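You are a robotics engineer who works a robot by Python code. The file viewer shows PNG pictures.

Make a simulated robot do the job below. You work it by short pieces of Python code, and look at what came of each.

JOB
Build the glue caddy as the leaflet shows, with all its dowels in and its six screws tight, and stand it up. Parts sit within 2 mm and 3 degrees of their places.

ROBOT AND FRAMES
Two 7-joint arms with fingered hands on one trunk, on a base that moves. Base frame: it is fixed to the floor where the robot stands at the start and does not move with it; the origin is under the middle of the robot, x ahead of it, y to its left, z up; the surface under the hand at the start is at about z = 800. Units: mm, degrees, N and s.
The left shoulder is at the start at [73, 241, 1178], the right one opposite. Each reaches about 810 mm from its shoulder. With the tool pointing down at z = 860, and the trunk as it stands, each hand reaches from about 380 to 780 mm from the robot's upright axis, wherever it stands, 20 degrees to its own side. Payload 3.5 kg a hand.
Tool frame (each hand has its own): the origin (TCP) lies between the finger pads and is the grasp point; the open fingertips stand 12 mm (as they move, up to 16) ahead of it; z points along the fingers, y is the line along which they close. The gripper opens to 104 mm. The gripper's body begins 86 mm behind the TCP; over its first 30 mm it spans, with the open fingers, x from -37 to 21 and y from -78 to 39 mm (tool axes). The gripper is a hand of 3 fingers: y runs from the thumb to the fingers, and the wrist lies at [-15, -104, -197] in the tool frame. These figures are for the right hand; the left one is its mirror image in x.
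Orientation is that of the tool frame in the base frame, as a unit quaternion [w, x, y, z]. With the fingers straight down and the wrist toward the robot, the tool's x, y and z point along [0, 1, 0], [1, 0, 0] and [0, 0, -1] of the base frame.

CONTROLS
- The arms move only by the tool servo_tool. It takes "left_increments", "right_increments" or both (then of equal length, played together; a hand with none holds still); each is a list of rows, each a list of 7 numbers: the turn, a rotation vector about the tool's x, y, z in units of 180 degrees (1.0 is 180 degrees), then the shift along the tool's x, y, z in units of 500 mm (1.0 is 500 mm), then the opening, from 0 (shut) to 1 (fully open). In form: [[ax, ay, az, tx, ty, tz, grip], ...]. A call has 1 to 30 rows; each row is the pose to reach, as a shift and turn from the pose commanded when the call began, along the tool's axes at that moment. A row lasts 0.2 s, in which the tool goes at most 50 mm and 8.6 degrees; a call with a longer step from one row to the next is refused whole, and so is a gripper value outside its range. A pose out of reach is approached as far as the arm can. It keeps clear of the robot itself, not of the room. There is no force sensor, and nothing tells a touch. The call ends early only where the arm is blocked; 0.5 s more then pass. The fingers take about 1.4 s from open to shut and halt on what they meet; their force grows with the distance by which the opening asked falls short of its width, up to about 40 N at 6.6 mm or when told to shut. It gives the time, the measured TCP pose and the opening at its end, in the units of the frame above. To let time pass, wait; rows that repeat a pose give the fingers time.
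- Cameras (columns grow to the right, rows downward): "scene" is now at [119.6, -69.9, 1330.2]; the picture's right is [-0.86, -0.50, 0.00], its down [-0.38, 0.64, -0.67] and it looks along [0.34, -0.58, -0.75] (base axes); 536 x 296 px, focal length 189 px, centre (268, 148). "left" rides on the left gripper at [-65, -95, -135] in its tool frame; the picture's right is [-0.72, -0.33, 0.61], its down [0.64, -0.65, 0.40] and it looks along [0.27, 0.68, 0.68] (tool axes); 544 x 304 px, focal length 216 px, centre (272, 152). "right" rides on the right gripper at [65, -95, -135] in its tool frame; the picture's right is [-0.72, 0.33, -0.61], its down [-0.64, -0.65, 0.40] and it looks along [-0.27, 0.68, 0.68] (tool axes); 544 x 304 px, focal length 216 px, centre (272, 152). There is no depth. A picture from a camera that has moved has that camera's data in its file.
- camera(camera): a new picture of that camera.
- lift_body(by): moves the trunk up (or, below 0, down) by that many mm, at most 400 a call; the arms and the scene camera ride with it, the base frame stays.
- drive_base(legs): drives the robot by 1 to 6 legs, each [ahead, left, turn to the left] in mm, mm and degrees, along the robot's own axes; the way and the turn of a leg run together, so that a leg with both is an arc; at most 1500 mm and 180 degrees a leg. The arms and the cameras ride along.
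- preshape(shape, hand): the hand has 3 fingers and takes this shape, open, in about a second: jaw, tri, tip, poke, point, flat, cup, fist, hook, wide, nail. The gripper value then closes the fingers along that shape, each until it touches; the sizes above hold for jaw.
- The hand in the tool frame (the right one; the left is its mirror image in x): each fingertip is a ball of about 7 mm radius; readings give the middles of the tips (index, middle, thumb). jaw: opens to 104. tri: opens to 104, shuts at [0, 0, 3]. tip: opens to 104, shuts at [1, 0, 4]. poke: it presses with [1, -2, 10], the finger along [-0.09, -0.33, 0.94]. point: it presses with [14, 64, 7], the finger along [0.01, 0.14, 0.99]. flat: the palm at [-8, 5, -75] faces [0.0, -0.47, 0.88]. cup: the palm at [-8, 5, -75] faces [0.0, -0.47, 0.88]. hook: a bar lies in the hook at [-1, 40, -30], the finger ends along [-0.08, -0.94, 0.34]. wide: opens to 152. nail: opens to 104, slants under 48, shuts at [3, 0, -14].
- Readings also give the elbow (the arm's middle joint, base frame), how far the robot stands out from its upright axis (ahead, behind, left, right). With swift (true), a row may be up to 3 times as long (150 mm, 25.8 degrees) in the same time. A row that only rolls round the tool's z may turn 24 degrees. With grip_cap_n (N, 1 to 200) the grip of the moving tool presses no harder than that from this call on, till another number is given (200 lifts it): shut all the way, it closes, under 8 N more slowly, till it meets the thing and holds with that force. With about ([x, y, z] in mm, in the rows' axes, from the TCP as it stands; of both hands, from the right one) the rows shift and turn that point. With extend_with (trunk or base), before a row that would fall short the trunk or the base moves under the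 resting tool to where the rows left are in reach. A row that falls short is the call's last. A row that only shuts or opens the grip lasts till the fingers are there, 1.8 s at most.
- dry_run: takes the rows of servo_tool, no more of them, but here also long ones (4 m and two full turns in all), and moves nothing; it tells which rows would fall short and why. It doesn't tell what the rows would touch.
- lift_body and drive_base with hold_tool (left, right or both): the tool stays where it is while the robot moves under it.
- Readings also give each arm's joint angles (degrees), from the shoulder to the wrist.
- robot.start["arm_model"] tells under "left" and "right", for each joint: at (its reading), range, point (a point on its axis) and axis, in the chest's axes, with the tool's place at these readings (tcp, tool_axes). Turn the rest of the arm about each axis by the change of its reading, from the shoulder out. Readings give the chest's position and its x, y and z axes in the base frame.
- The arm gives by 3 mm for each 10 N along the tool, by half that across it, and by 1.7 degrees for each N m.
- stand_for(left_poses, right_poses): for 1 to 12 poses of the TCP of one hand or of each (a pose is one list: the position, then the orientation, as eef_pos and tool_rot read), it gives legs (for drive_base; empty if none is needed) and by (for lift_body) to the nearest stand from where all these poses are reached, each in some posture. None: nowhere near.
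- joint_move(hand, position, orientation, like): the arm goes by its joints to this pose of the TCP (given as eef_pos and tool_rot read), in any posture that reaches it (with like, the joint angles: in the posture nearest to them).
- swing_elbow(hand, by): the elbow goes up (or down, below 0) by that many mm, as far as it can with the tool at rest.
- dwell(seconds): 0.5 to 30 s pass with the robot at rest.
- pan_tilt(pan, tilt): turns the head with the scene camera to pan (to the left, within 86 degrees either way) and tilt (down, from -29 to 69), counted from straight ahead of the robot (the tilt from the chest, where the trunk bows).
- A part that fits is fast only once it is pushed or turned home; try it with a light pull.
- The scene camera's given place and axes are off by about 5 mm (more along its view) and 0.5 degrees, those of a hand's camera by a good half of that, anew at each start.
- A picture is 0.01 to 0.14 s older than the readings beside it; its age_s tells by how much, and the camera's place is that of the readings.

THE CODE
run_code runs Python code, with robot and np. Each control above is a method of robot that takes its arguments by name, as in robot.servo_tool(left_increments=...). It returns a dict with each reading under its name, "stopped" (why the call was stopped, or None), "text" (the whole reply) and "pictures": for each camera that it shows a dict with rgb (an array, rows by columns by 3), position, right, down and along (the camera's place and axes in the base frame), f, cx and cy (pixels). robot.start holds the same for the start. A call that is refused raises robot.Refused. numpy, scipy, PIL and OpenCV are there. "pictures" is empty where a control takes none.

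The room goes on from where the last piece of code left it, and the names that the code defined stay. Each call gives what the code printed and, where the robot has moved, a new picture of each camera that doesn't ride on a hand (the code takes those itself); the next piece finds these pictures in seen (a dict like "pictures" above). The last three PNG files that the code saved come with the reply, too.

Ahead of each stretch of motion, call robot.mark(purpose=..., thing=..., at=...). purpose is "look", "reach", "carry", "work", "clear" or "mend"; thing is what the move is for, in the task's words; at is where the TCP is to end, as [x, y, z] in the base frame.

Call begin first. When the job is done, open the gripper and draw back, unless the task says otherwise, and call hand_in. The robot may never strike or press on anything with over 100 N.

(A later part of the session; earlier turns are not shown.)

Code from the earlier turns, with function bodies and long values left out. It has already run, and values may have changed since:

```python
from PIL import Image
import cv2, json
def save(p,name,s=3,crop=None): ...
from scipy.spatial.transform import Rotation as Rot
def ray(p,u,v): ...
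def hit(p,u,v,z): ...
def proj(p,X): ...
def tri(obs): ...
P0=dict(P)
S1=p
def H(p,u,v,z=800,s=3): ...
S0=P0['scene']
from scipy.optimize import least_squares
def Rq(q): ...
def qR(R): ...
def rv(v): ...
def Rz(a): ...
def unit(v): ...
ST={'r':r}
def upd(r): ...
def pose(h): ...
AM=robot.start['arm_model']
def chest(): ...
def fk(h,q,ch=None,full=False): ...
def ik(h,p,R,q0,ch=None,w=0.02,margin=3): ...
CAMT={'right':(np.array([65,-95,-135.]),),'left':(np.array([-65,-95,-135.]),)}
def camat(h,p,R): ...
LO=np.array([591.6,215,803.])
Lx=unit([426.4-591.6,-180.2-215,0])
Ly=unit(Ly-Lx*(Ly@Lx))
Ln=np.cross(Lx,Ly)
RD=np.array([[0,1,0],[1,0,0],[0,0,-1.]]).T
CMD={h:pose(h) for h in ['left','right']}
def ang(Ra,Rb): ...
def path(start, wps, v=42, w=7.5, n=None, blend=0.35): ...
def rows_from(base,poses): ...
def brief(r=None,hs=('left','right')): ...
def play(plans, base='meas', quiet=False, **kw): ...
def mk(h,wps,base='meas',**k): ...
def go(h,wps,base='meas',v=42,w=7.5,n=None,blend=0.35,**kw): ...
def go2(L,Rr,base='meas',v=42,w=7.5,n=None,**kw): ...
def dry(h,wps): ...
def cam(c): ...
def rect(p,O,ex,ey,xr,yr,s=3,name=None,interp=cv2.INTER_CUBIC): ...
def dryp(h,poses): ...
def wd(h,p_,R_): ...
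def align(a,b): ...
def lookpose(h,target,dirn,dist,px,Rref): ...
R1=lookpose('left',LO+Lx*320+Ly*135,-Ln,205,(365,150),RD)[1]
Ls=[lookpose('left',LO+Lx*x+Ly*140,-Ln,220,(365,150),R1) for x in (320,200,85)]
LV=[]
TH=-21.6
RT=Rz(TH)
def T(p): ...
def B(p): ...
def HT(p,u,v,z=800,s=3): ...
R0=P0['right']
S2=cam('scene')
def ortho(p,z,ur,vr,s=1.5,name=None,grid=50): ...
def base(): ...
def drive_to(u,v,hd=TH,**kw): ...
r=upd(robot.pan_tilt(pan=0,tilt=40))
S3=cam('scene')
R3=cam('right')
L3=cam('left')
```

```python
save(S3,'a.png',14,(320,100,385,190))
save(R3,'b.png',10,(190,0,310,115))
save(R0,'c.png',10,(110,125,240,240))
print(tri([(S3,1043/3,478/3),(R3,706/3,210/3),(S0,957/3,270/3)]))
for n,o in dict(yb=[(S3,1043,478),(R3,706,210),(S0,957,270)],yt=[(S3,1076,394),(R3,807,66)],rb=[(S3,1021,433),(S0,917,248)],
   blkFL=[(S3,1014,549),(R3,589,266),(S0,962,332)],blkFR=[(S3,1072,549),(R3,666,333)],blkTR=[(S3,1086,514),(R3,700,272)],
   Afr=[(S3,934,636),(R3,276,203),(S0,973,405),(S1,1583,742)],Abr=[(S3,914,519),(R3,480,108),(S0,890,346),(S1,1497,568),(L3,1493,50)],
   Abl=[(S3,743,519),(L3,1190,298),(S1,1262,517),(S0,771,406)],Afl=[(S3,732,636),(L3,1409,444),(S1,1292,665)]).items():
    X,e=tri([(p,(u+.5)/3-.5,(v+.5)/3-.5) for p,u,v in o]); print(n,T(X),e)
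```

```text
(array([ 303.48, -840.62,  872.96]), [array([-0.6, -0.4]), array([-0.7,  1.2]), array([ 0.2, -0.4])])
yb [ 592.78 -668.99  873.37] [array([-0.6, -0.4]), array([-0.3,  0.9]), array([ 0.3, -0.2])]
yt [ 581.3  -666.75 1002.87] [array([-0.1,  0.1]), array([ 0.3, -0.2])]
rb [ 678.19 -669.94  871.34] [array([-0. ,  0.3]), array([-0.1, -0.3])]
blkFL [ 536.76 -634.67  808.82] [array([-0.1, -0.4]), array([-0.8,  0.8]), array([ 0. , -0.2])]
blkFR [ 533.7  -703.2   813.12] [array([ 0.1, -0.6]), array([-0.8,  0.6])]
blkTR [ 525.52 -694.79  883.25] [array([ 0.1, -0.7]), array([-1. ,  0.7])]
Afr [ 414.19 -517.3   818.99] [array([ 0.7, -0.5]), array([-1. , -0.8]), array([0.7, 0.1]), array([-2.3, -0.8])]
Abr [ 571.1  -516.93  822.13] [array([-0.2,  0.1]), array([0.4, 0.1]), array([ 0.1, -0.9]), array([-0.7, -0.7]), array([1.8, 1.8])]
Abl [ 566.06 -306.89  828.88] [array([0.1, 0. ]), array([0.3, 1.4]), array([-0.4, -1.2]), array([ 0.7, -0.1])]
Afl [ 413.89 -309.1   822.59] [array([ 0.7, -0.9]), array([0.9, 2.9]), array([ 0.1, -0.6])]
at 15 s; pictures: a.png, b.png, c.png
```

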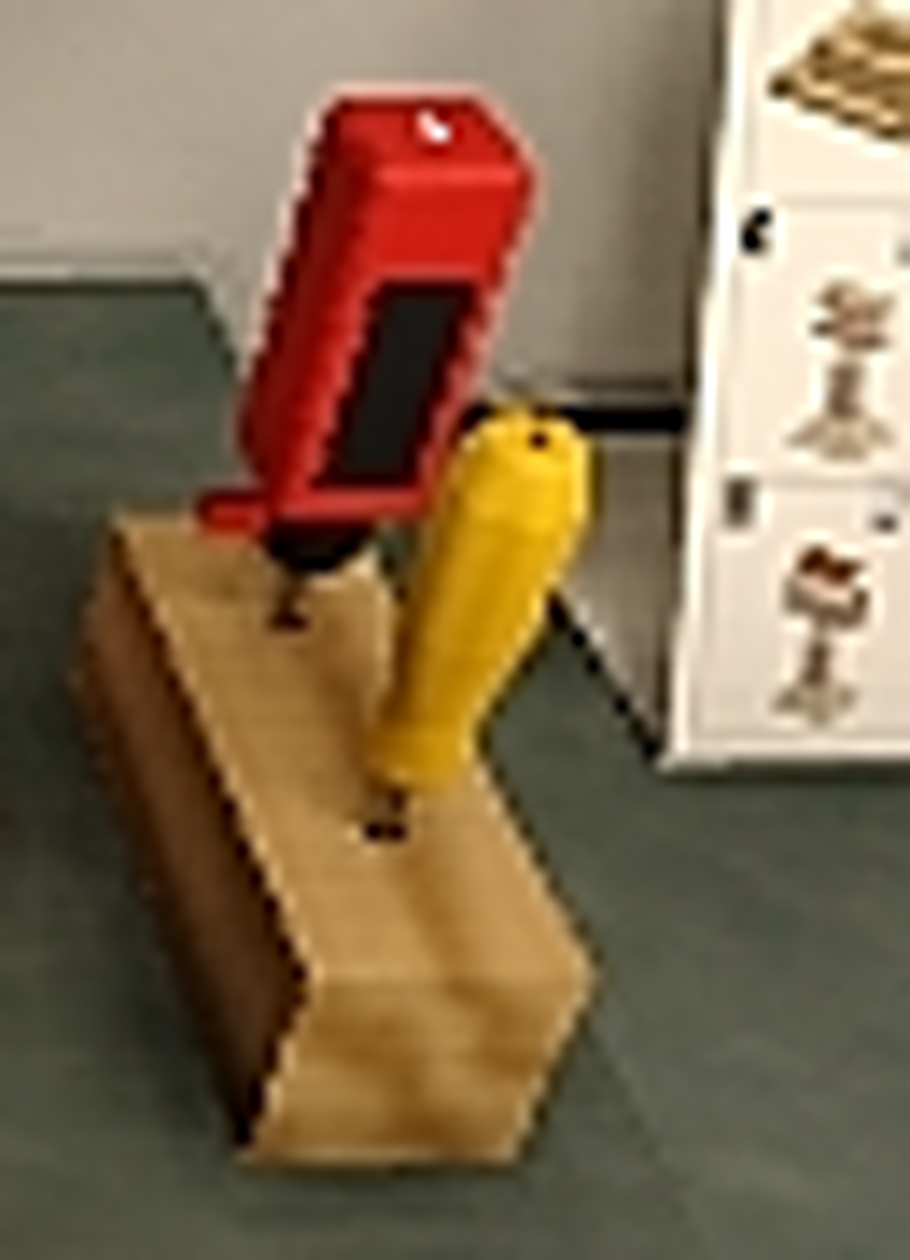

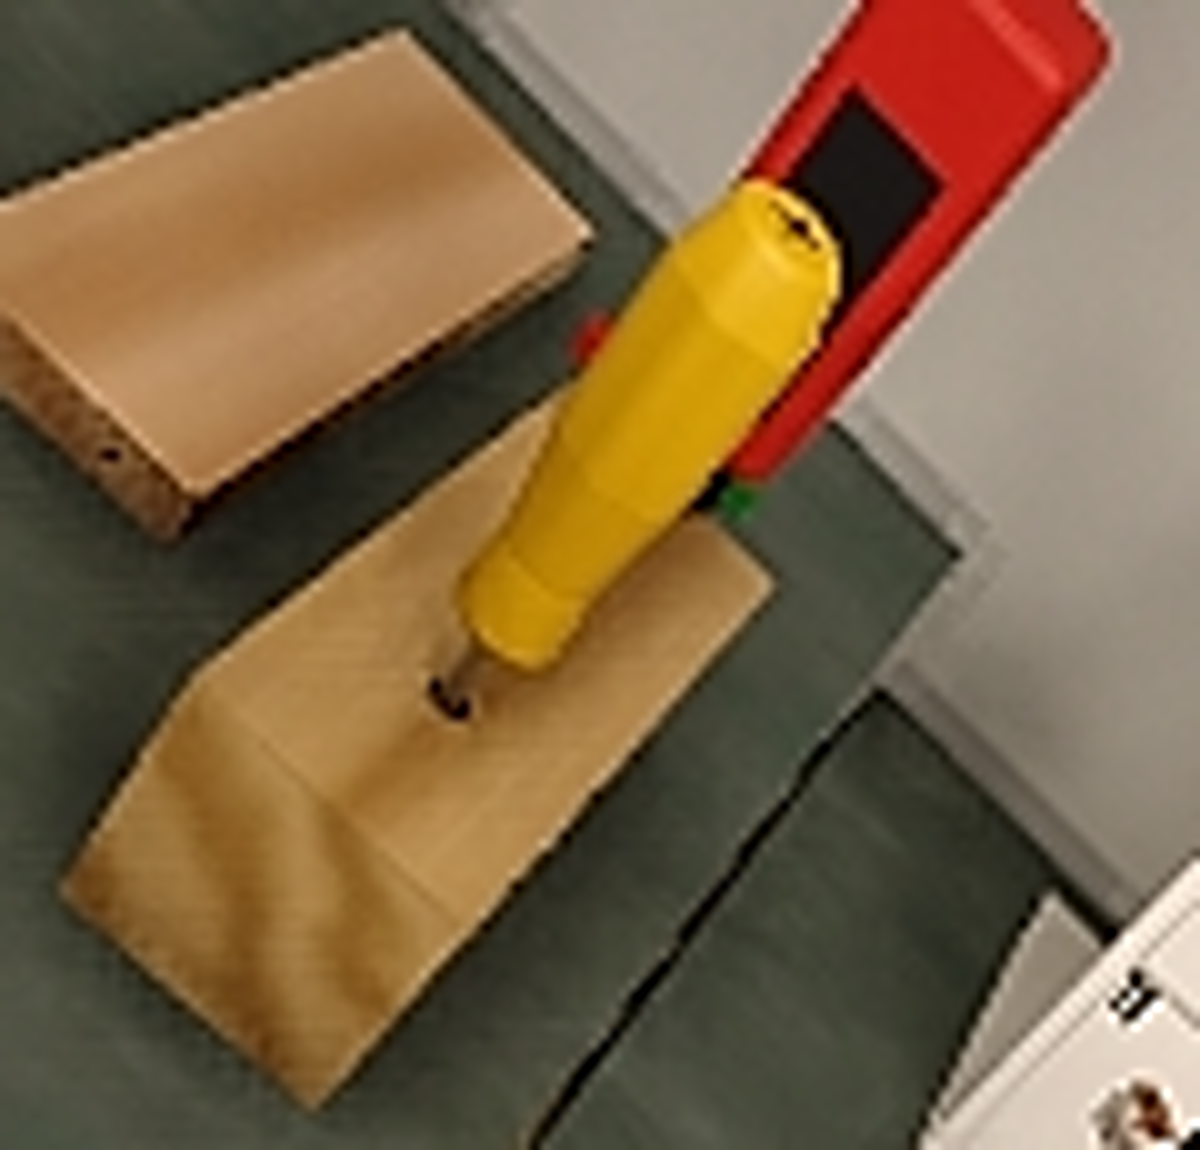

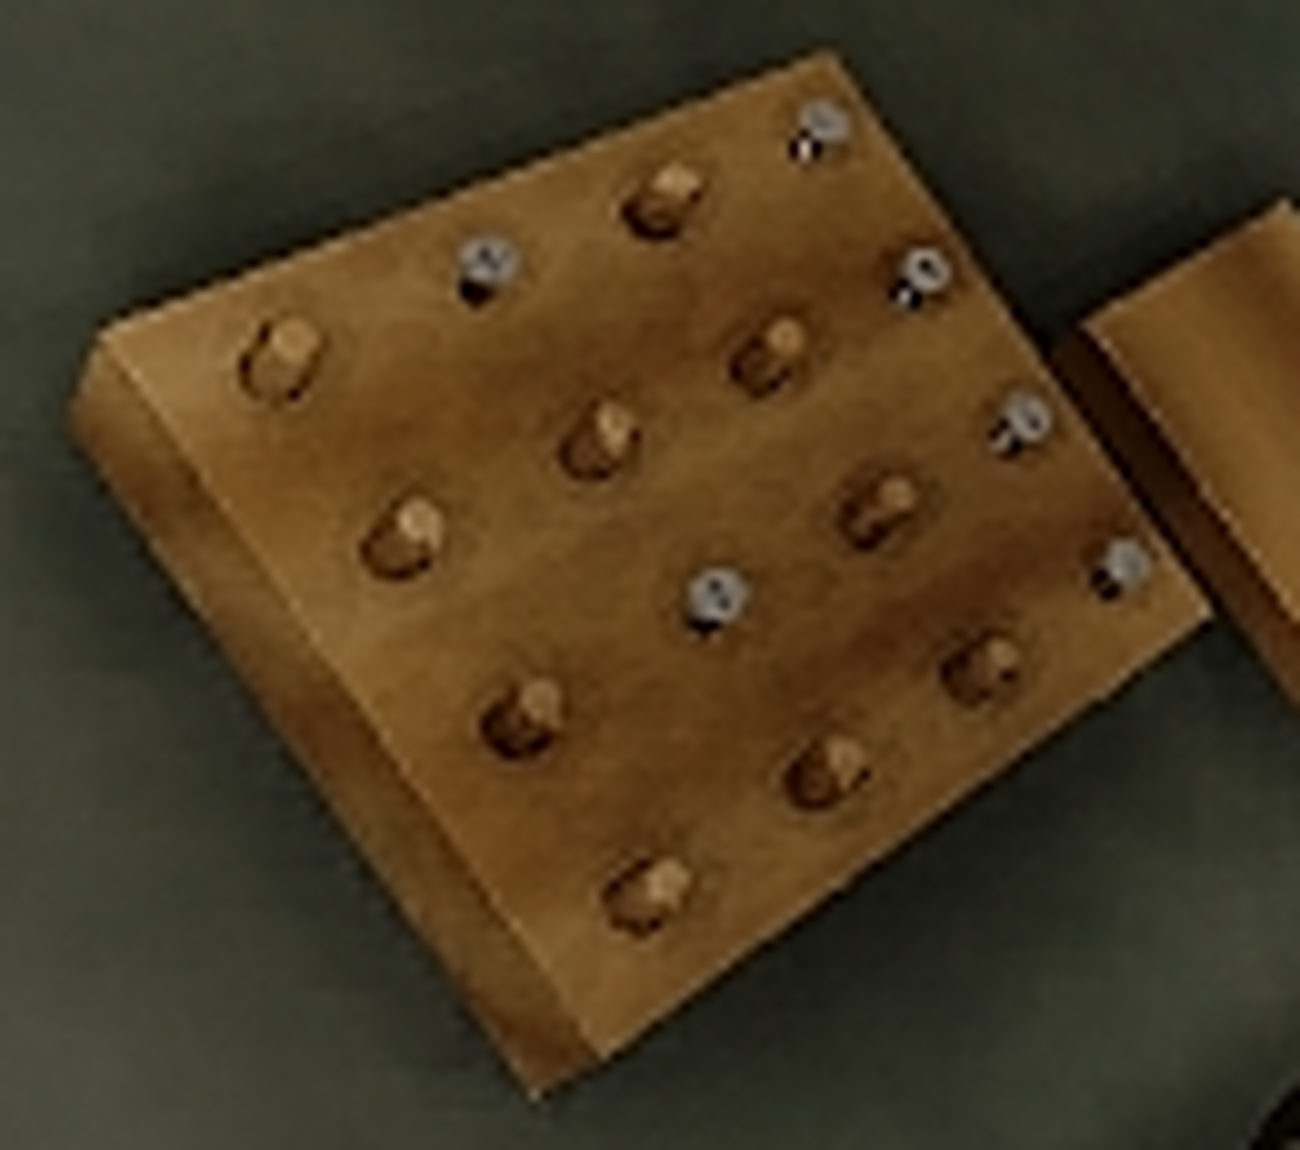

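```python
def pose(h):
    r=ST['r']; return RT.T@np.array(r[h+'_eef_pos'],float),RT.T@Rq(r[h+'_tool_rot'])
def chest():
    r=ST['r']; return RT.T@np.array(r['chest position'],float),RT.T@np.array(r['chest axes'],float).T
def toT(p):
    q=dict(p)
    for k in ['position','right','down','along']: q[k]=RT.T@np.array(p[k])
    return q
def cam(c):
    r=robot.camera(camera=c); p=toT(r['pictures'][c]); p['name']=c
    if 'right_eef_pos' in r: upd(r)
    if c!='scene': p['tool']=pose(c)
    p['t']=ST['r']['t']
    return p
OLD={k:toT(v) for k,v in dict(S0=S0,S1=S1,S2=S2,S3=S3,R0=R0,R3=R3,L0=P0['left'],L3=L3).items()}
for h in CMD: CMD[h]=pose(h)
def base():
    x,y,h=ST['r']['robot x, y, heading']; return T([x,y,0.]),h-TH
def drive_to(u,v,hd=0,**kw):
    b,h=base(); dh=hd-h; d=Rz(h+dh/2).T@(np.array([u,v,0])-b)
    if abs(dh)>0.1: d=d*np.radians(dh/2)/np.sin(np.radians(dh/2))
    r=upd(robot.drive_base(legs=[[float(d[0]),float(d[1]),float(dh)]],**kw))
    for k in CMD: CMD[k]=pose(k)
    print('base T',base(),'stopped',r['stopped'])
    return r
def lift(by,**kw):
    r=upd(robot.lift_body(by=by,**kw))
    for k in CMD: CMD[k]=pose(k)
    print('chest',chest()[0],'pitch',round(np.degrees(np.arcsin(-chest()[1][2,0])),1),r['trunk travel left (down, up)'],'stopped',r['stopped'])
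    return r
def mark(purpose,thing,at): robot.mark(purpose=purpose,thing=thing,at=[float(x) for x in B(at)])
def ori(yaw=0,lean=0,pitch=0):
    # tool down, fingers' side toward heading yaw; lean>0 swings the fingertips to the left, pitch>0 forward
    return Rz(yaw)@rv([0,-pitch,0])@rv([lean,0,0])@RD
def ortho(p,z,ur,vr,s=1.5,name=None,grid=50,interp=cv2.INTER_CUBIC,gain=1):
    im=rect(p,np.array([0,0,z]),np.array([0,-1,0.]),np.array([1,0,0.]),(-vr[1],-vr[0]),ur,s,None,interp).copy()
    if gain!=1: im=np.clip(im*float(gain),0,255).astype(np.uint8)
    if grid:
        us=np.arange(np.ceil(ur[0]/grid)*grid,ur[1],grid);vs=np.arange(np.ceil(vr[0]/grid)*grid,vr[1],grid)
        for u in us:
            y=int(round((ur[1]-u)*s)); cv2.putText(im,str(int(u)),(2,y+4),0,0.4,(0,255,255),1)
        for v in vs:
            x=int(round((vr[1]-v)*s)); cv2.putText(im,str(int(v)),(x-14,12),0,0.4,(0,255,255),1)
        for u in us:
            for v in vs: cv2.circle(im,(int(round((vr[1]-v)*s)),int(round((ur[1]-u)*s))),1,(0,255,255),-1)
    if name: Image.fromarray(im).save(name)
    return im
def standfor(L=None,Rr=None):
    a={}
    if L: a['left_poses']=[[*map(float,B(p)),*qR(RT@R)] for p,R in L]
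    if Rr: a['right_poses']=[[*map(float,B(p)),*qR(RT@R)] for p,R in Rr]
    r=robot.stand_for(**a); print(r['text'] if r else None); return r
print(base(),chest())
print(ori(0,30)[:,2],ori(0,0,90))
dryp('right',mk('right',[([470,-520,930],ori(10),0.6),([505,-413,840],),([505,-413,830],),([430,-653,830],)]))
# flip
Ra=ori(0,0,90)
for sgn in (1,-1):
    wp=[([400,-500,950],ori(0,0,45)),([300,-450,815],Ra),([360,-450,815],Ra),([360,-450,930],rv([sgn*20,0,0])@Ra),([360,-450,930],rv([sgn*90,0,0])@Ra),([360,-450,930],rv([sgn*160,0,0])@Ra),([360,-450,815],rv([sgn*180,0,0])@Ra)]
    dryp('right',mk('right',wp))
ortho(OLD['S3'],820,(330,1050),(-850,250),1.4,'a.png');
```

```text
(array([ -70.33, -381.15,    0.  ]), -0.09999999999999787) (array([ -20.69, -380.75, 1183.6 ]), array([[ 0.99,  0.  ,  0.15],
       [-0.  ,  1.  , -0.  ],
       [-0.15,  0.  ,  0.99]]))
[ 0.    0.5  -0.87] [[ 0.  0.  1.]
 [ 1.  0.  0.]
 [ 0.  1. -0.]]
right hand would fall short: row 10, 11, 12, 13, 14, 15, 16 (row 10: joint 1, 2 at its end (1 is at the shoulder); short by 42.0 mm and 0.0 degrees; another posture of the arm reaches the last pose; with extend_with the robot looks for a place from which the rows are in reach)
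right fingertips at the last pose, as now bent (base frame): [[218.0, -770.0, 827.0], [215.0, -787.0, 826.0], [102.0, -753.0, 828.0]]
right hand would fall short: row 2, 3, 4, 5, 6, 7, 8, 9, 10, 11, 12, 13, 14, 15, 16, 17, 18, 19, 20, 21, 22, 23, 24, 25, 26, 27, 28, 29, 30 (row 2: joint 4 at its end (1 is at the shoulder); short by 39.0 mm and 6.0 degrees; another posture of the arm reaches the last pose; with extend_with the robot looks for a place from which the rows are in reach)
right fingertips at the last pose, as now bent (base frame): [[170.0, -557.0, 758.0], [177.0, -541.0, 757.0], [171.0, -551.0, 875.0]]
right hand would fall short: row 2, 3, 4, 5, 6, 7, 8, 9, 10, 11, 12, 13, 14, 15, 16, 17, 18, 19, 20, 21, 22, 23, 24, 25, 26, 27, 28, 29, 30 (row 2: joint 4 at its end (1 is at the shoulder); short by 39.0 mm and 6.0 degrees; another posture of the arm reaches the last pose; with extend_with the robot looks for a place from which the rows are in reach)
right fingertips at the last pose, as now bent (base frame): [[170.0, -557.0, 758.0], [177.0, -541.0, 757.0], [171.0, -551.0, 875.0]]
at 15 s; pictures: scene, a.png
```

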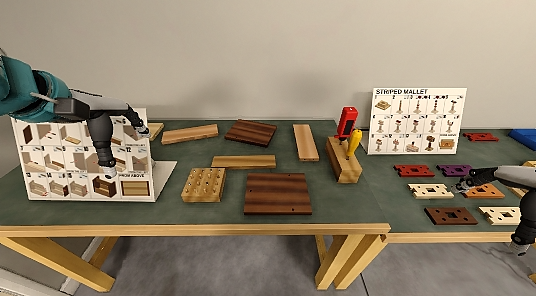

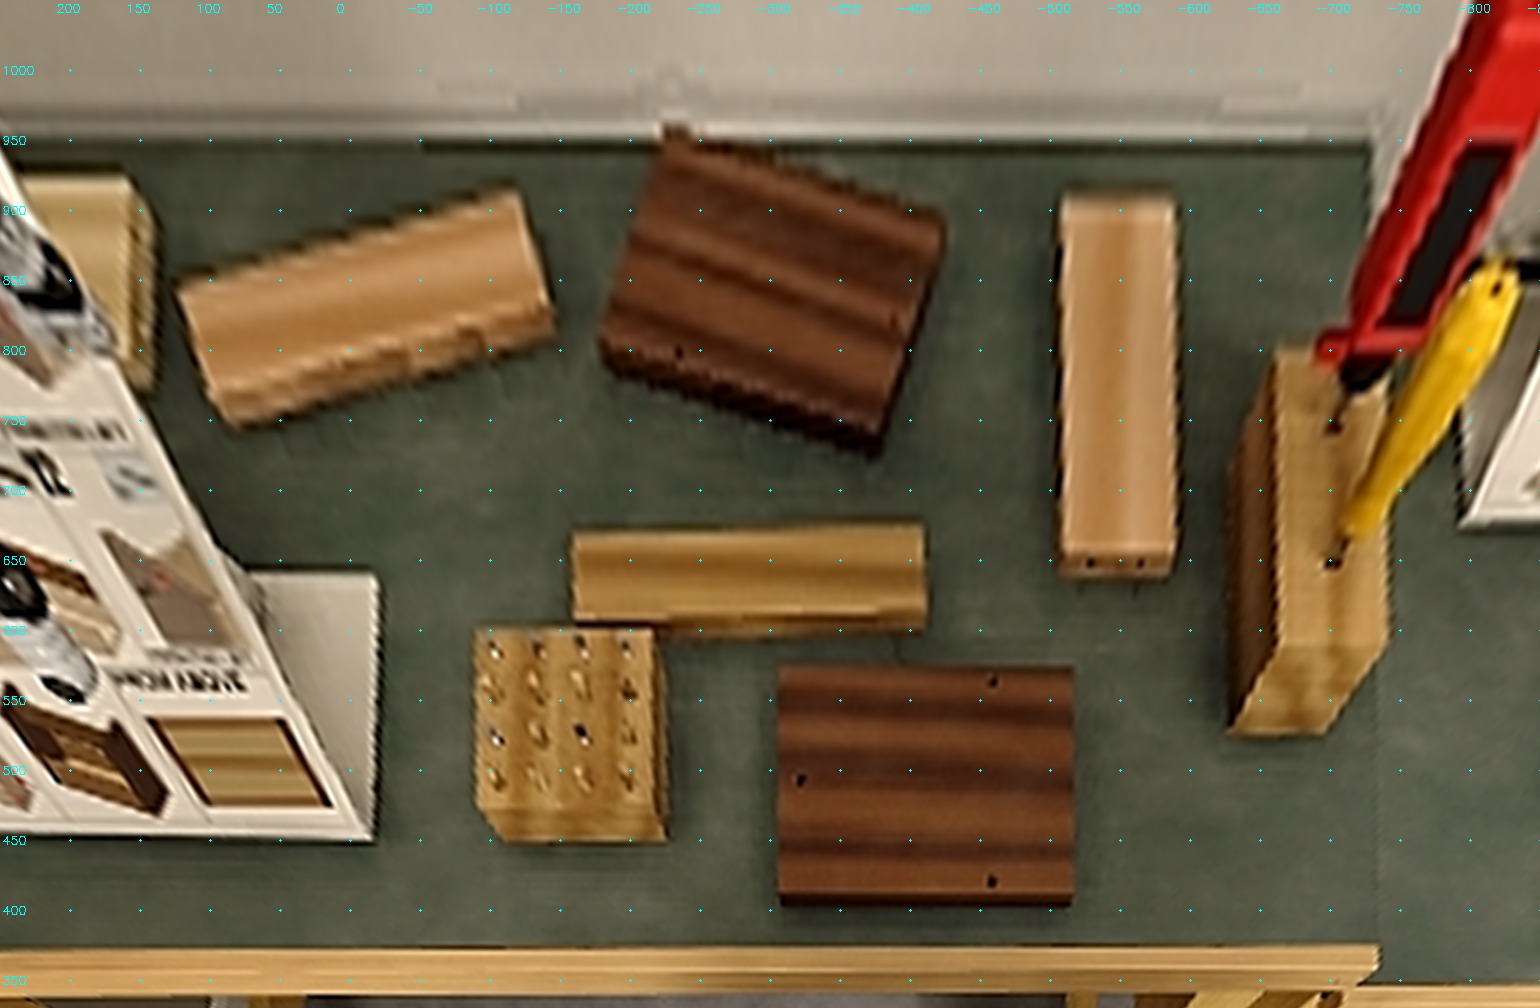

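```python
def dr(h,poses):
    if len(poses)>30:
        idx=np.linspace(0,len(poses)-1,30).round().astype(int); poses=[poses[i] for i in idx]
    return robot.dry_run(**{h+'_increments':rows_from(pose(h),poses)})
r_=dr('right',[(np.array([505,-413,840.]),ori(10),1)]); print({k:v for k,v in r_.items() if k!='pictures'})
for tgt in [(505,-600,840),(505,-500,840),(505,-413,1000),(600,-413,840),(450,-650,830),(650,-620,830)]:
  for yaw in (0,40):
    print(tgt,yaw,dr('right',mk('right',[(tgt,ori(yaw))]))['text'].split('\n')[0])
q=np.array(ST['r']['right_joint angles'])
for p_,R_,g in mk('right',[([470,-520,930],ori(10),0.6),([505,-413,840],),([505,-413,830],),([430,-653,830],)]):
    q,e=ik('right',p_,R_,q); print(p_,q.round(0),round(e,1),fk('right',q,full=True)[2][3].round(0))
```

```text
{'stopped': None, 'text': 'every row is in reach\nright fingertips at the last pose, as now bent (base frame): [[376.0, -575.0, 838.0], [373.0, -592.0, 837.0], [260.0, -557.0, 839.0]]', 'every row is in reach': '', 'right fingertips at the last pose, as now bent (base frame)': [[376.0, -575.0, 838.0], [373.0, -592.0, 837.0], [260.0, -557.0, 839.0]]}
(505, -600, 840) 0 every row is in reach
(505, -600, 840) 40 every row is in reach
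(505, -500, 840) 0 every row is in reach
(505, -500, 840) 40 every row is in reach
(505, -413, 1000) 0 every row is in reach
(505, -413, 1000) 40 every row is in reach
(600, -413, 840) 0 every row is in reach
(600, -413, 840) 40 every row is in reach
(450, -650, 830) 0 every row is in reach
(450, -650, 830) 40 every row is in reach
(650, -620, 830) 0 every row is in reach
(650, -620, 830) 40 right hand would fall short: row 11, 12 (row 11: the arm is stretched; short by 7.0 mm and 1.0 degrees; the last pose is in reach with the trunk moved by -150.0 mm; with extend_with the robot looks for a place from which the rows are in reach)
[ 297.25 -759.93 1022.  ] [ -9.  67.  40. 140.  69. -90.  33.] 0.0 [ -11. -906. 1079.]
[ 320.11 -728.17 1009.82] [ -8.  79.  28. 140.  67. -78.  44.] 0.0 [  10. -920. 1133.]
[ 342.98 -696.41  997.65] [-20.  98.  28. 139.  64. -62.  58.] 0.0 [  46. -918. 1219.]
[ 365.85 -664.65  985.47] [-31. 111.  33. 136.  60. -55.  70.] 0.0 [  95. -897. 1262.]
[ 388.72 -632.89  973.29] [-39. 121.  38. 132.  57. -51.  78.] 0.0 [ 140. -870. 1280.]
[ 411.58 -601.13  961.11] [-46. 130.  42. 127.  55. -49.  83.] 0.0 [ 179. -841. 1285.]
[ 434.45 -569.37  948.93] [-51. 138.  45. 121.  55. -48.  86.] 0.0 [ 212. -810. 1283.]
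[ 456.12 -537.74  935.51] [-56. 144.  49. 114.  55. -47.  86.] 0.0 [ 238. -782. 1273.]
[ 472.81 -506.61  916.92] [-63. 144.  53. 111.  52. -45.  85.] 16.5 [ 248. -781. 1247.]
[ 484.39 -476.02  893.01] [-63. 144.  50. 111.  46. -38.  91.] 48.2 [ 247. -782. 1245.]
[ 494.34 -445.59  867.41] [-63. 144.  47. 111.  39. -32.  98.] 82.4 [ 247. -782. 1244.]
[ 504.29 -415.18  841.81] [-63. 144.  45. 111.  34. -28. 103.] 118.4 [ 247. -783. 1243.]
[ 496.63 -439.79  830.  ] [-63. 144.  43. 111.  32. -28. 105.] 106.5 [ 247. -784. 1242.]
[ 484.4  -478.91  830.  ] [-63. 144.  41. 110.  32. -30. 104.] 78.4 [ 247. -784. 1241.]
[ 472.18 -518.03  830.  ] [-63. 144.  38. 110.  32. -31. 104.] 51.5 [ 246. -785. 1240.]
[ 459.95 -557.15  830.  ] [-63. 144.  35. 110.  31. -33. 104.] 26.1 [ 246. -786. 1239.]
[ 447.73 -596.27  830.  ] [-63. 144.  32. 110.  28. -34. 106.] 2.3 [ 245. -787. 1238.]
[ 435.5 -635.4  830. ] [-61. 138.  28. 112.  25. -32. 104.] 0.0 [ 224. -815. 1239.]
[ 430. -653.  830.] [-60. 135.  27. 112.  24. -31. 103.] 0.0 [ 213. -827. 1239.]
at 15 s; pictures: scene
```

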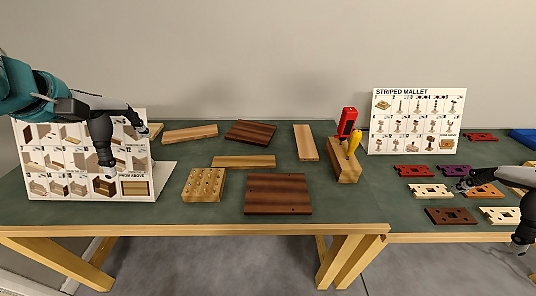

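```python
def swivel(h,pts):
    s,e,w=pts[1],pts[3],pts[5]; a=unit(w-s); d=np.array([0,0,-1.]); d=unit(d-a*(d@a)); o=np.cross(d,a) if h=='left' else np.cross(a,d)
    o=-o
    return np.degrees(np.arctan2((e-s)@o,(e-s)@d))
def iks(h,p,R,sw,ch=None,seeds=None,margin=1):
    lo,hi=np.array(AM[h]['range']).T; lo=lo+margin;hi=hi-margin
    def f(q):
        pp,RR,pts=fk(h,q,ch,True); return np.r_[pp-p,np.degrees(Rot.from_matrix(RR@R.T).as_rotvec())*3,(swivel(h,pts)-sw)*0.5]
    out=[]
    for q0 in seeds or [[40,30,-30,90,a,b,c] for a,b,c in [(30,-50,50),(-90,50,100),(100,50,-50),(-30,-50,-80)]]:
        s=least_squares(f,np.clip(q0,lo+.1,hi-.1),bounds=(lo,hi),max_nfev=40)
        if np.linalg.norm(s.fun)<1.5 and not any(np.abs(s.x-o).max()<3 for o in out): out.append(s.x)
    return out
for h in ['left','right']:
    q=ST['r'][h+'_joint angles']; pts=fk(h,q,full=True)[2]; print(h,swivel(h,pts),pts[3],T(ST['r'][h+'_elbow']))
for sw in (20,45,70):
    print(sw,[o.round(0) for o in iks('right',np.array([505,-413,840.]),ori(10),sw)])
def emu(h,poses,q=None,ch=None,show=3):
    q=np.array(ST['r'][h+'_joint angles'] if q is None else q,float); Q=[]
    for i,x in enumerate(poses):
        q,e=ik(h,x[0],x[1],q,ch,margin=1); Q.append(q)
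        if show and (i%show==0 or i==len(poses)-1 or e>2):
            pts=fk(h,q,ch,True)[2]; print(i,x[0].round(0),q.round(0),'err',round(e,1),'elbow',pts[3].round(0),'sw',round(swivel(h,pts)))
    return Q
Q=emu('right',mk('right',[([505,-413,840],ori(10),0.6),([505,-413,830],),([430,-653,830],)]))
```

```text
left 84.82283163661772 [ 127.75  130.64 1225.22] [ 126.98  132.12 1225.  ]
right 55.59989129499342 [ -19.9  -899.83 1062.77] [ -21.26 -897.34 1062.5 ]
20 [array([ 44.,  -0., -35.,  86.,   4., -81.,  26.])]
45 [array([ 55.,  11., -55.,  86.,  19., -78.,  44.])]
70 [array([ 70.,  18., -78.,  86.,  32., -70.,  60.])]
0 [ 295. -760. 1020.] [ -9.  66.  40. 141.  69. -90.  33.] err 0.0 elbow [ -13. -905. 1075.] sw 60
3 [ 353. -665.  971.] [-32. 110.  31. 139.  55. -56.  74.] err 0.0 elbow [  92. -900. 1254.] sw 108
6 [ 410. -570.  921.] [-55. 137.  44. 126.  46. -52.  95.] err 0.0 elbow [ 215. -814. 1267.] sw 120
8 [ 448. -507.  889.] [-65. 146.  51. 114.  45. -49.  96.] err 12.0 elbow [ 255. -772. 1238.] sw 119
9 [ 467. -476.  872.] [-65. 146.  49. 112.  42. -40.  97.] err 42.4 elbow [ 255. -773. 1237.] sw 121
10 [ 486. -444.  856.] [-65. 146.  47. 110.  38. -34. 100.] err 75.1 elbow [ 255. -773. 1237.] sw 122
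11 [ 505. -413.  839.] [-65. 146.  47. 109.  35. -29. 103.] err 109.1 elbow [ 254. -773. 1237.] sw 123
12 [ 496. -443.  830.] [-65. 146.  44. 109.  33. -30. 104.] err 92.1 elbow [ 254. -774. 1236.] sw 125
13 [ 484. -481.  830.] [-65. 146.  42. 108.  34. -31. 103.] err 64.7 elbow [ 254. -775. 1235.] sw 127
14 [ 472. -520.  830.] [-65. 146.  39. 108.  33. -33. 103.] err 38.5 elbow [ 254. -776. 1234.] sw 129
15 [ 460. -559.  830.] [-65. 146.  37. 108.  32. -35. 104.] err 13.8 elbow [ 253. -777. 1233.] sw 131
18 [ 430. -653.  830.] [-61. 133.  29. 112.  26. -32.  99.] err 0.0 elbow [ 209. -833. 1232.] sw 132
at 15 s; pictures: none, as the robot has not moved
```

```python
def jpath(h,q1,q0=None,n=10,ch=None):
    q0=np.array(ST['r'][h+'_joint angles']) if q0 is None else q0
    for t in np.linspace(0,1,n+1):
        p_,R_,pts=fk(h,q0+(q1-q0)*t,ch,True); print(round(t,1),'tcp',p_.round(0),'z',R_[:,2].round(2),'wrist',pts[5].round(0),'elbow',pts[3].round(0))
def jmove(h,p,R,like=None):
    a=dict(hand=h,position=[float(x) for x in B(p)],orientation=qR(RT@R))
    if like is not None: a['like']=[float(x) for x in like]
    r=upd(robot.joint_move(**a)); CMD[h]=pose(h); brief(r,(h,)); return r
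pp=np.array([500,-450,950.]);q1=iks('right',pp,ori(0),45)[0];print(q1)
jpath('right',q1)
```

```text
[ 63.06  13.53 -49.08  96.92  22.35 -98.08  49.81]
0.0 tcp [ 285. -778. 1029.] z [-0. -0. -1.] wrist [ 181. -793. 1226.] elbow [ -20. -900. 1063.]
0.1 tcp [ 305. -777. 1005.] z [-0.01  0.1  -0.99] wrist [ 202. -803. 1202.] elbow [  -7. -887. 1035.]
0.2 tcp [ 327. -767.  980.] z [-0.03  0.19 -0.98] wrist [ 227. -804. 1177.] elbow [  13. -871. 1009.]
0.3 tcp [ 352. -745.  957.] z [-0.05  0.26 -0.96] wrist [ 256. -793. 1153.] elbow [  38. -852.  989.]
0.4 tcp [ 379. -714.  938.] z [-0.07  0.31 -0.95] wrist [ 288. -771. 1134.] elbow [  67. -831.  973.]
0.5 tcp [ 405. -674.  924.] z [-0.1   0.33 -0.94] wrist [ 320. -737. 1122.] elbow [ 100. -808.  965.]
0.6 tcp [ 430. -629.  917.] z [-0.13  0.32 -0.94] wrist [ 350. -693. 1116.] elbow [ 133. -783.  963.]
0.7 tcp [ 451. -582.  917.] z [-0.14  0.28 -0.95] wrist [ 374. -641. 1118.] elbow [ 167. -757.  968.]
0.8 tcp [ 470. -534.  922.] z [-0.12  0.21 -0.97] wrist [ 390. -584. 1125.] elbow [ 199. -729.  981.]
0.9 tcp [ 486. -490.  934.] z [-0.08  0.12 -0.99] wrist [ 397. -524. 1136.] elbow [ 228. -700.  999.]
1.0 tcp [ 500. -450.  950.] z [-0.  0. -1.] wrist [ 396. -465. 1147.] elbow [ 253. -671. 1024.]
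at 15 s; pictures: none, as the robot has not moved
```

```python
mark('reach','near end panel',[505,-413,830])
jmove('right',pp,ori(0),q1)
PIC={}
PIC['r1']=cam('right'); save(PIC['r1'],'a.png')
go('right',[([505,-420,870],ori(0),0.7)])
PIC['r2']=cam('right'); save(PIC['r2'],'b.png')
print(ST['r']['right_fingertips'])
```

```text
right p [ 500.   -450.36  950.7 ] z [ 0. -0. -1.] y [ 1. -0.  0.] open 103.7 cmd-meas [0. 0. 0.] 0.0 q [64.0, 14.4, -50.7, 96.9, 23.5, -97.4, 51.1]
t 18.1 stopped None
right p [ 503.74 -421.24  868.5 ] z [ 0. -0. -1.] y [ 1. -0.  0.] open 69.4 cmd-meas [1.26 1.24 1.5 ] 0.16 q [57.8, 10.4, -55.6, 88.2, 16.2, -86.9, 53.6]
t 19.3 stopped None
[[5.4, 39.2, 4.0], [-11.2, 41.2, 4.2], [-0.1, -38.9, 4.1]]
at 19 s; pictures: scene, a.png, b.png
```

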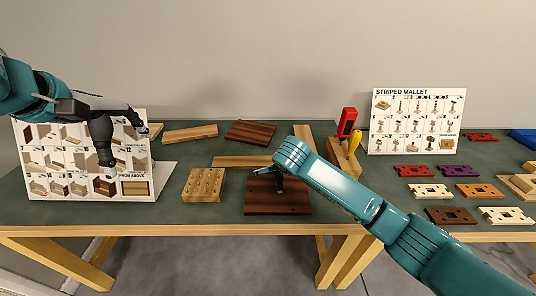

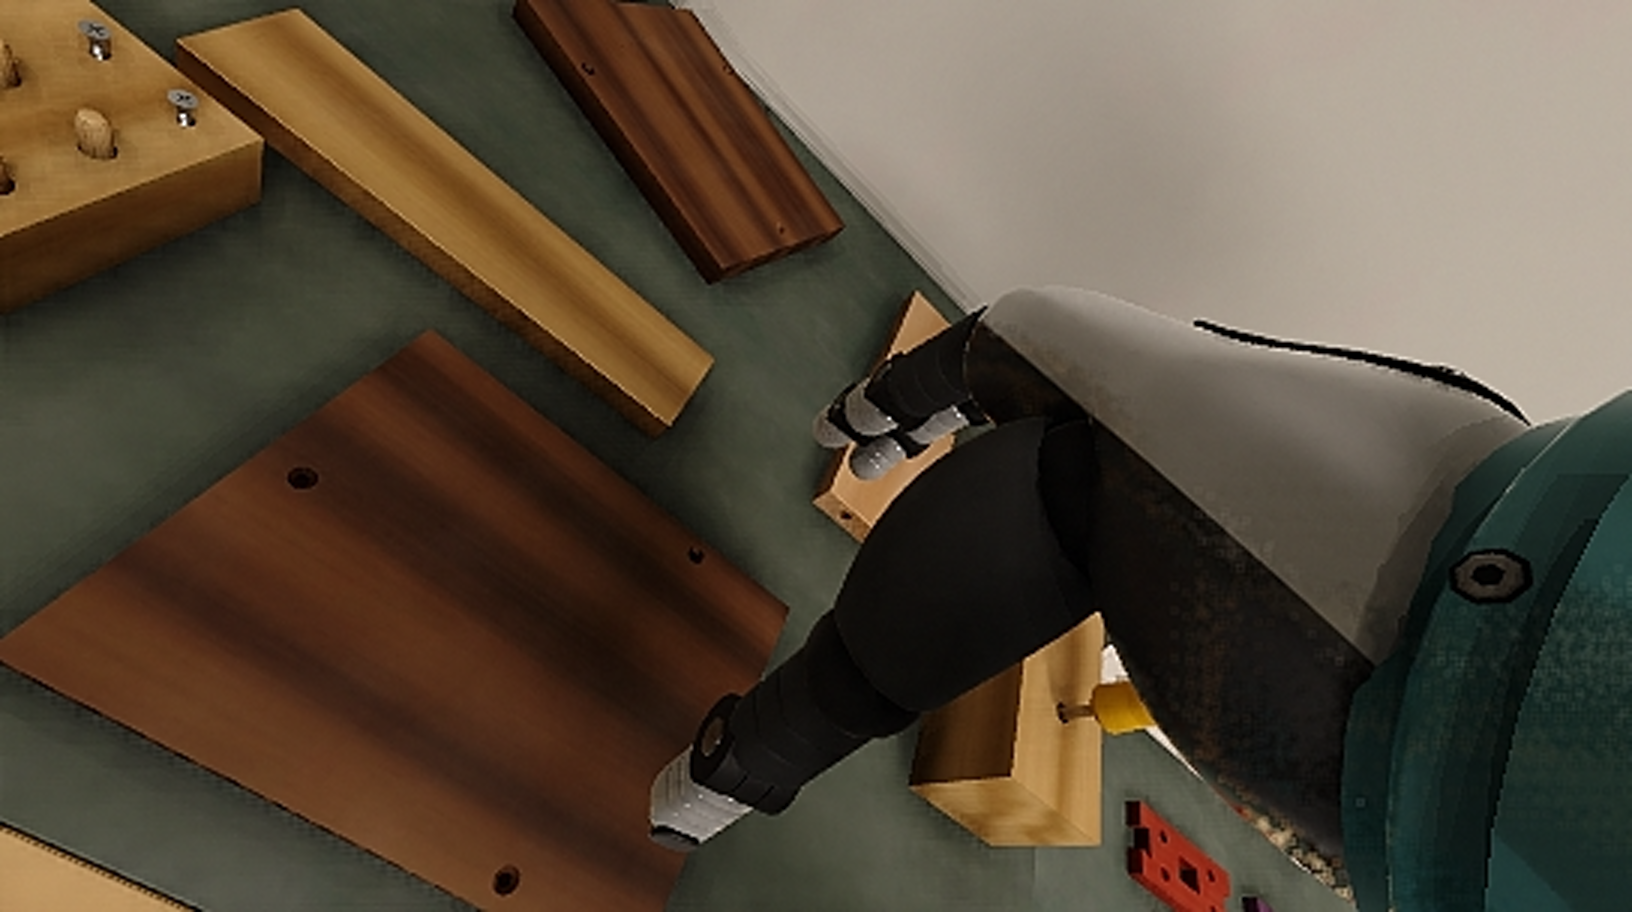

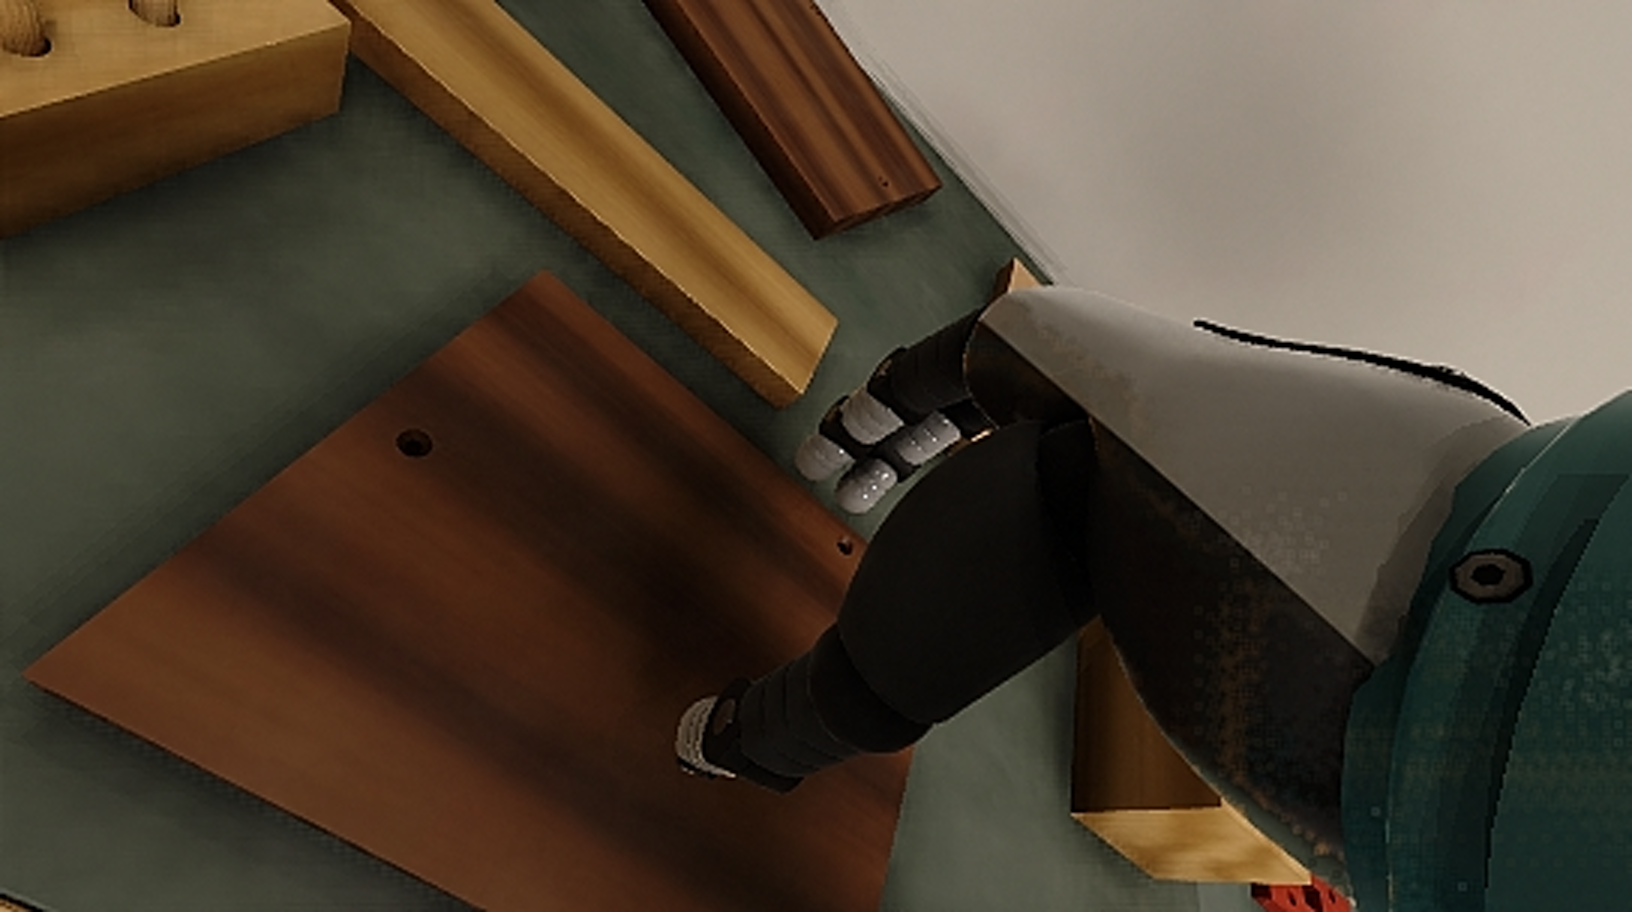

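```python
def camA(p): return np.array([p['right'],p['down'],p['along']]).T
for k in ['r1','r2']:
    p_=PIC[k]; t,R_=p_['tool']; print(R_.T@(p_['position']-t), np.degrees(Rot.from_matrix(CAMT['right'][1].T@R_.T@camA(p_)).as_rotvec()),t,p_['age_s'])
for i in range(3):
    p_=cam('right'); t,R_=p_['tool']; print(R_.T@(p_['position']-t),t,p_['position'],np.abs(p_['rgb'].astype(int)-PIC['r2']['rgb']).mean())
print(robot.camera(camera='right').keys())
```

```text
[  64.82  -94.5  -134.46] [-0.03 -0.21 -0.06] [ 500.   -450.36  950.7 ] 0.128
[  65.48  -94.63 -136.93] [ 0.08 -0.15 -0.07] [ 503.74 -421.24  868.5 ] 0.12
[  65.48  -94.63 -136.93] [ 503.74 -421.24  868.5 ] [ 409.05 -355.38 1005.2 ] 1.1267273768059856
[  65.48  -94.63 -136.93] [ 503.74 -421.24  868.5 ] [ 409.05 -355.38 1005.2 ] 4.766173245614035
[  65.48  -94.63 -136.93] [ 503.74 -421.24  868.5 ] [ 409.05 -355.38 1005.2 ] 1.92710953624871
dict_keys(['stopped', 'text', 'taken', 'pictures'])
at 19 s; pictures: none, as the robot has not moved
```

```python
from scipy.ndimage import map_coordinates, gaussian_filter1d, gaussian_filter
def cam(c,n=4):
    ims=[]
    for i in range(n):
        r=robot.camera(camera=c); ims.append(r['pictures'][c]['rgb'].astype(np.float32))
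    p=toT(r['pictures'][c]); p['name']=c
    p['rgb']=np.clip(np.mean(ims,0)+.5,0,255).astype(np.uint8)
    if c!='scene': p['tool']=pose(c); p['cmd']=CMD[c]; p['q']=ST['r'][c+'_joint angles']; p['open']=ST['r'][c+'_opening']
    p['t']=ST['r']['t']; p['chest']=chest()
    return p
PIC['r2']=cam('right'); PIC['s4']=cam('scene'); PIC['l4']=cam('left')
for k,v in OLD.items():
    v['name']={'S':'scene','R':'right','L':'left'}[k[0]]; PIC[k]=v
CAL={c:np.zeros(6) for c in ['scene','left','right']}   # shift (mm) and turn (deg) in camera axes
PXO=np.array([-0.5,-0.5])  # pixel index of the optical centre relative to (cx,cy)
def cal(p,extra=None,C=None):
    c=(C or CAL)[p['name']]+(0 if extra is None else extra)
    A=camA(p); U,_,Vt=np.linalg.svd(A); A=U@Vt; A2=A@rv(c[3:])
    q=dict(p); q.update(position=p['position']+A@c[:3],right=A2[:,0],down=A2[:,1],along=A2[:,2],cx=p['cx']+PXO[0],cy=p['cy']+PXO[1])
    return q
def boxedges(c,R,d):
    out=[];h=np.array(d)/2
    for ax in range(3):
        i,j=[k for k in range(3) if k!=ax]
        for si in(-1,1):
            for sj in(-1,1):
                m=np.zeros(3);m[i]=si*h[i];m[j]=sj*h[j];e=np.zeros(3);e[ax]=h[ax]
                out.append((c+R@(m-e),c+R@(m+e),R[:,i]*si,R[:,j]*sj))
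    return out
def occl(o,X,boxes,eps=0.6):
    res=np.zeros(len(X),bool)
    for c,R,d in boxes:
        h=np.array(d)/2-eps; a=R.T@(o-c); D=(X-o)@R; D[np.abs(D)<1e-9]=1e-9
        t1=(-h-a)/D;t2=(h-a)/D; tn=np.minimum(t1,t2).max(1);tf=np.maximum(t1,t2).min(1)
        res|=(tn<tf)&(tn<1)&(tf>0)
    return res
def handmask(name,shape):
    m=np.zeros(shape[:2],np.uint8)
    if name=='scene': return m
    poly=np.array([(1632,380),(1500,385),(1200,305),(1010,272),(960,300),(800,395),(775,470),(690,560),(640,700),(635,860),(720,865),(930,760),(1090,650),(1170,800),(1330,912),(1632,912)])/3.
    if name=='left': poly[:,0]=544-poly[:,0]
    cv2.fillPoly(m,[poly.astype(np.int32)],1); return m
def edgesearch(p,uv,nrm,w,thr=3.0):
    im=p['rgb'].astype(np.float32); s=np.arange(-w-2,w+2.01,0.25); tg=np.stack([-nrm[:,1],nrm[:,0]],1)
    prof=0
    for k in(-1.5,-0.75,0,.75,1.5):
        pts=uv[:,None,:]+s[None,:,None]*nrm[:,None,:]+k*tg[:,None,:]
        prof=prof+np.stack([map_coordinates(im[...,c],[pts[...,1],pts[...,0]],order=1,mode='nearest') for c in range(3)],-1)/5
    g=np.linalg.norm(gaussian_filter1d(prof,1.6,axis=1,order=1),axis=2)*4
    gi=g.copy(); gi[:,np.abs(s)>w]=0
    gi*=np.exp(-0.5*(s/(w*1.2))**2)
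    k=gi.argmax(1); i=np.arange(len(uv))
    for _ in range(3): k=np.clip(k+np.sign(g[i,np.minimum(k+1,len(s)-1)]-g[i,k]).clip(0,1).astype(int)-np.sign(g[i,k-1]-g[i,k]).clip(0,1).astype(int),1,len(s)-2)
    a,b,c=g[i,k-1],g[i,k],g[i,k+1]; den=a-2*b+c
    off=np.where(den<-1e-6,0.5*(a-c)/np.minimum(den,-1e-6),0).clip(-1,1)
    return s[k]+off*0.25,b,(b>thr)&(np.abs(s[k])<=w)&(b>=a)&(b>=c)
def measure(pc,boxes,names,w,others=(),step=5,mask=None,skip=None,thr=3.0):
    # returns list of (name, local points, measured pixel, normal)
    out=[]; Hh,W=pc['rgb'].shape[:2]; m=pc.get('mask',handmask(pc['name'],(Hh,W))) if mask is None else mask
    allb=list(boxes.values())+list(others)
    for n in names:
        c,R,d=boxes[n]
        for ei,(a,b,n1,n2) in enumerate(boxedges(c,R,d)):
            if skip and skip(n,ei,a,b,n1,n2): continue
            vd=unit(pc['position']-(a+b)/2)
            if max(vd@n1,vd@n2)<0.02: continue
            t=np.linspace(0.03,0.97,300); X=a+(b-a)*t[:,None]; z=(X-pc['position'])@pc['along']; X=X[z>20]
            if len(X)<3: continue
            uv=proj(pc,X); ok=(uv[:,0]>w+3)&(uv[:,0]<W-w-4)&(uv[:,1]>w+3)&(uv[:,1]<Hh-w-4)
            X=X[ok];uv=uv[ok]
            if len(X)<3: continue
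            dd=np.linalg.norm(uv-uv[0],axis=1); _,idx=np.unique((dd/step).astype(int),return_index=True); tg=unit(uv[-1]-uv[0]); X=X[idx];uv=uv[idx]
            ok=(m[uv[:,1].round().astype(int),uv[:,0].round().astype(int)]==0)&~occl(pc['position'],X,allb)
            X=X[ok];uv=uv[ok]
            if len(X)==0: continue
            nr=np.tile([-tg[1],tg[0]],(len(X),1)); off,st,ok=edgesearch(pc,uv,nr,w,thr)
            if ok.sum()==0: continue
            out.append((n,((X-c)@R/np.array(d))[ok],(uv+nr*off[:,None])[ok],nr[ok],ei))
    return out
def eres(pc,boxes,M):
    o=[np.zeros(0)]
    for n,loc,uv,nr,ei in M:
        c,R,d=boxes[n]; o.append(((proj(pc,c+(loc*np.array(d))@R.T)-uv)*nr).sum(1))
    return np.concatenate(o)
def draw(pc,boxes,name,s=3,crop=None,M=None,pts=None,gain=1):
    im=pc['rgb']; x0=y0=0
    if crop: x0,y0,x1,y1=crop; im=im[y0:y1,x0:x1]
    im=cv2.resize(np.ascontiguousarray(im),None,fx=s,fy=s,interpolation=cv2.INTER_CUBIC)
    if gain!=1: im=np.clip(im*float(gain),0,255).astype(np.uint8)
    f=lambda uv:tuple(int(round(k)) for k in ((uv[0]-x0+.5)*s-.5,(uv[1]-y0+.5)*s-.5))
    allb=list(boxes.values())
    for c,R,d in allb:
        for a,b,n1,n2 in boxedges(c,R,d):
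            X=a+(b-a)*np.linspace(0,1,41)[:,None]; X=X[((X-pc['position'])@pc['along']>20)]
            if len(X)==0: continue
            X=X[~occl(pc['position'],X,allb)]
            for uv in proj(pc,X):
                if np.abs(uv).max()<2000: cv2.circle(im,f(uv),1,(0,255,255),-1)
    for m in M or []:
        for uv in m[2]: cv2.circle(im,f(uv),1,(255,0,255),-1)
    for X in (pts if pts is not None else []):
        cv2.drawMarker(im,f(proj(pc,X)),(0,255,0),cv2.MARKER_CROSS,9,1)
    if name: Image.fromarray(im).save(name)
    return im
# world guess: u,v,yaw ; shared dims
W0=dict(A=[492,-413,0],B=[843,-302,-17],H=[640,-285,1.8],R2=[834,-10,16],R3=[785,-548,90],K=[522,-163,0.5],TB=[630,-668,90])
D0=dict(zt=802,th=18,pl=208,pw=159,L=250,rw=79,hw=58,kw=125,kh=36,tl=200,tw=68,tz=70)
def world(Wp,D):
    zt=D['zt'];th=D['th']
    dims=dict(A=(D['pw'],D['pl'],th),B=(D['pw'],D['pl'],th),H=(D['hw'],D['L'],th),R2=(D['rw'],D['L'],th),R3=(D['rw'],D['L'],th),K=(D['kw'],D['kw'],D['kh']),TB=(D['tw'],D['tl'],D['tz']))
    return {n:(np.array([w[0],w[1],zt+dims[n][2]/2]),Rz(w[2]),dims[n]) for n,w in Wp.items()}
bx=world(W0,D0)
draw(cal(PIC['r1']),bx,'a.png');draw(cal(PIC['S3']),bx,'b.png',6,(150,100,380,230));draw(cal(PIC['R0']),bx,'c.png');
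```

```text
at 19 s; pictures: a.png, b.png, c.png
```

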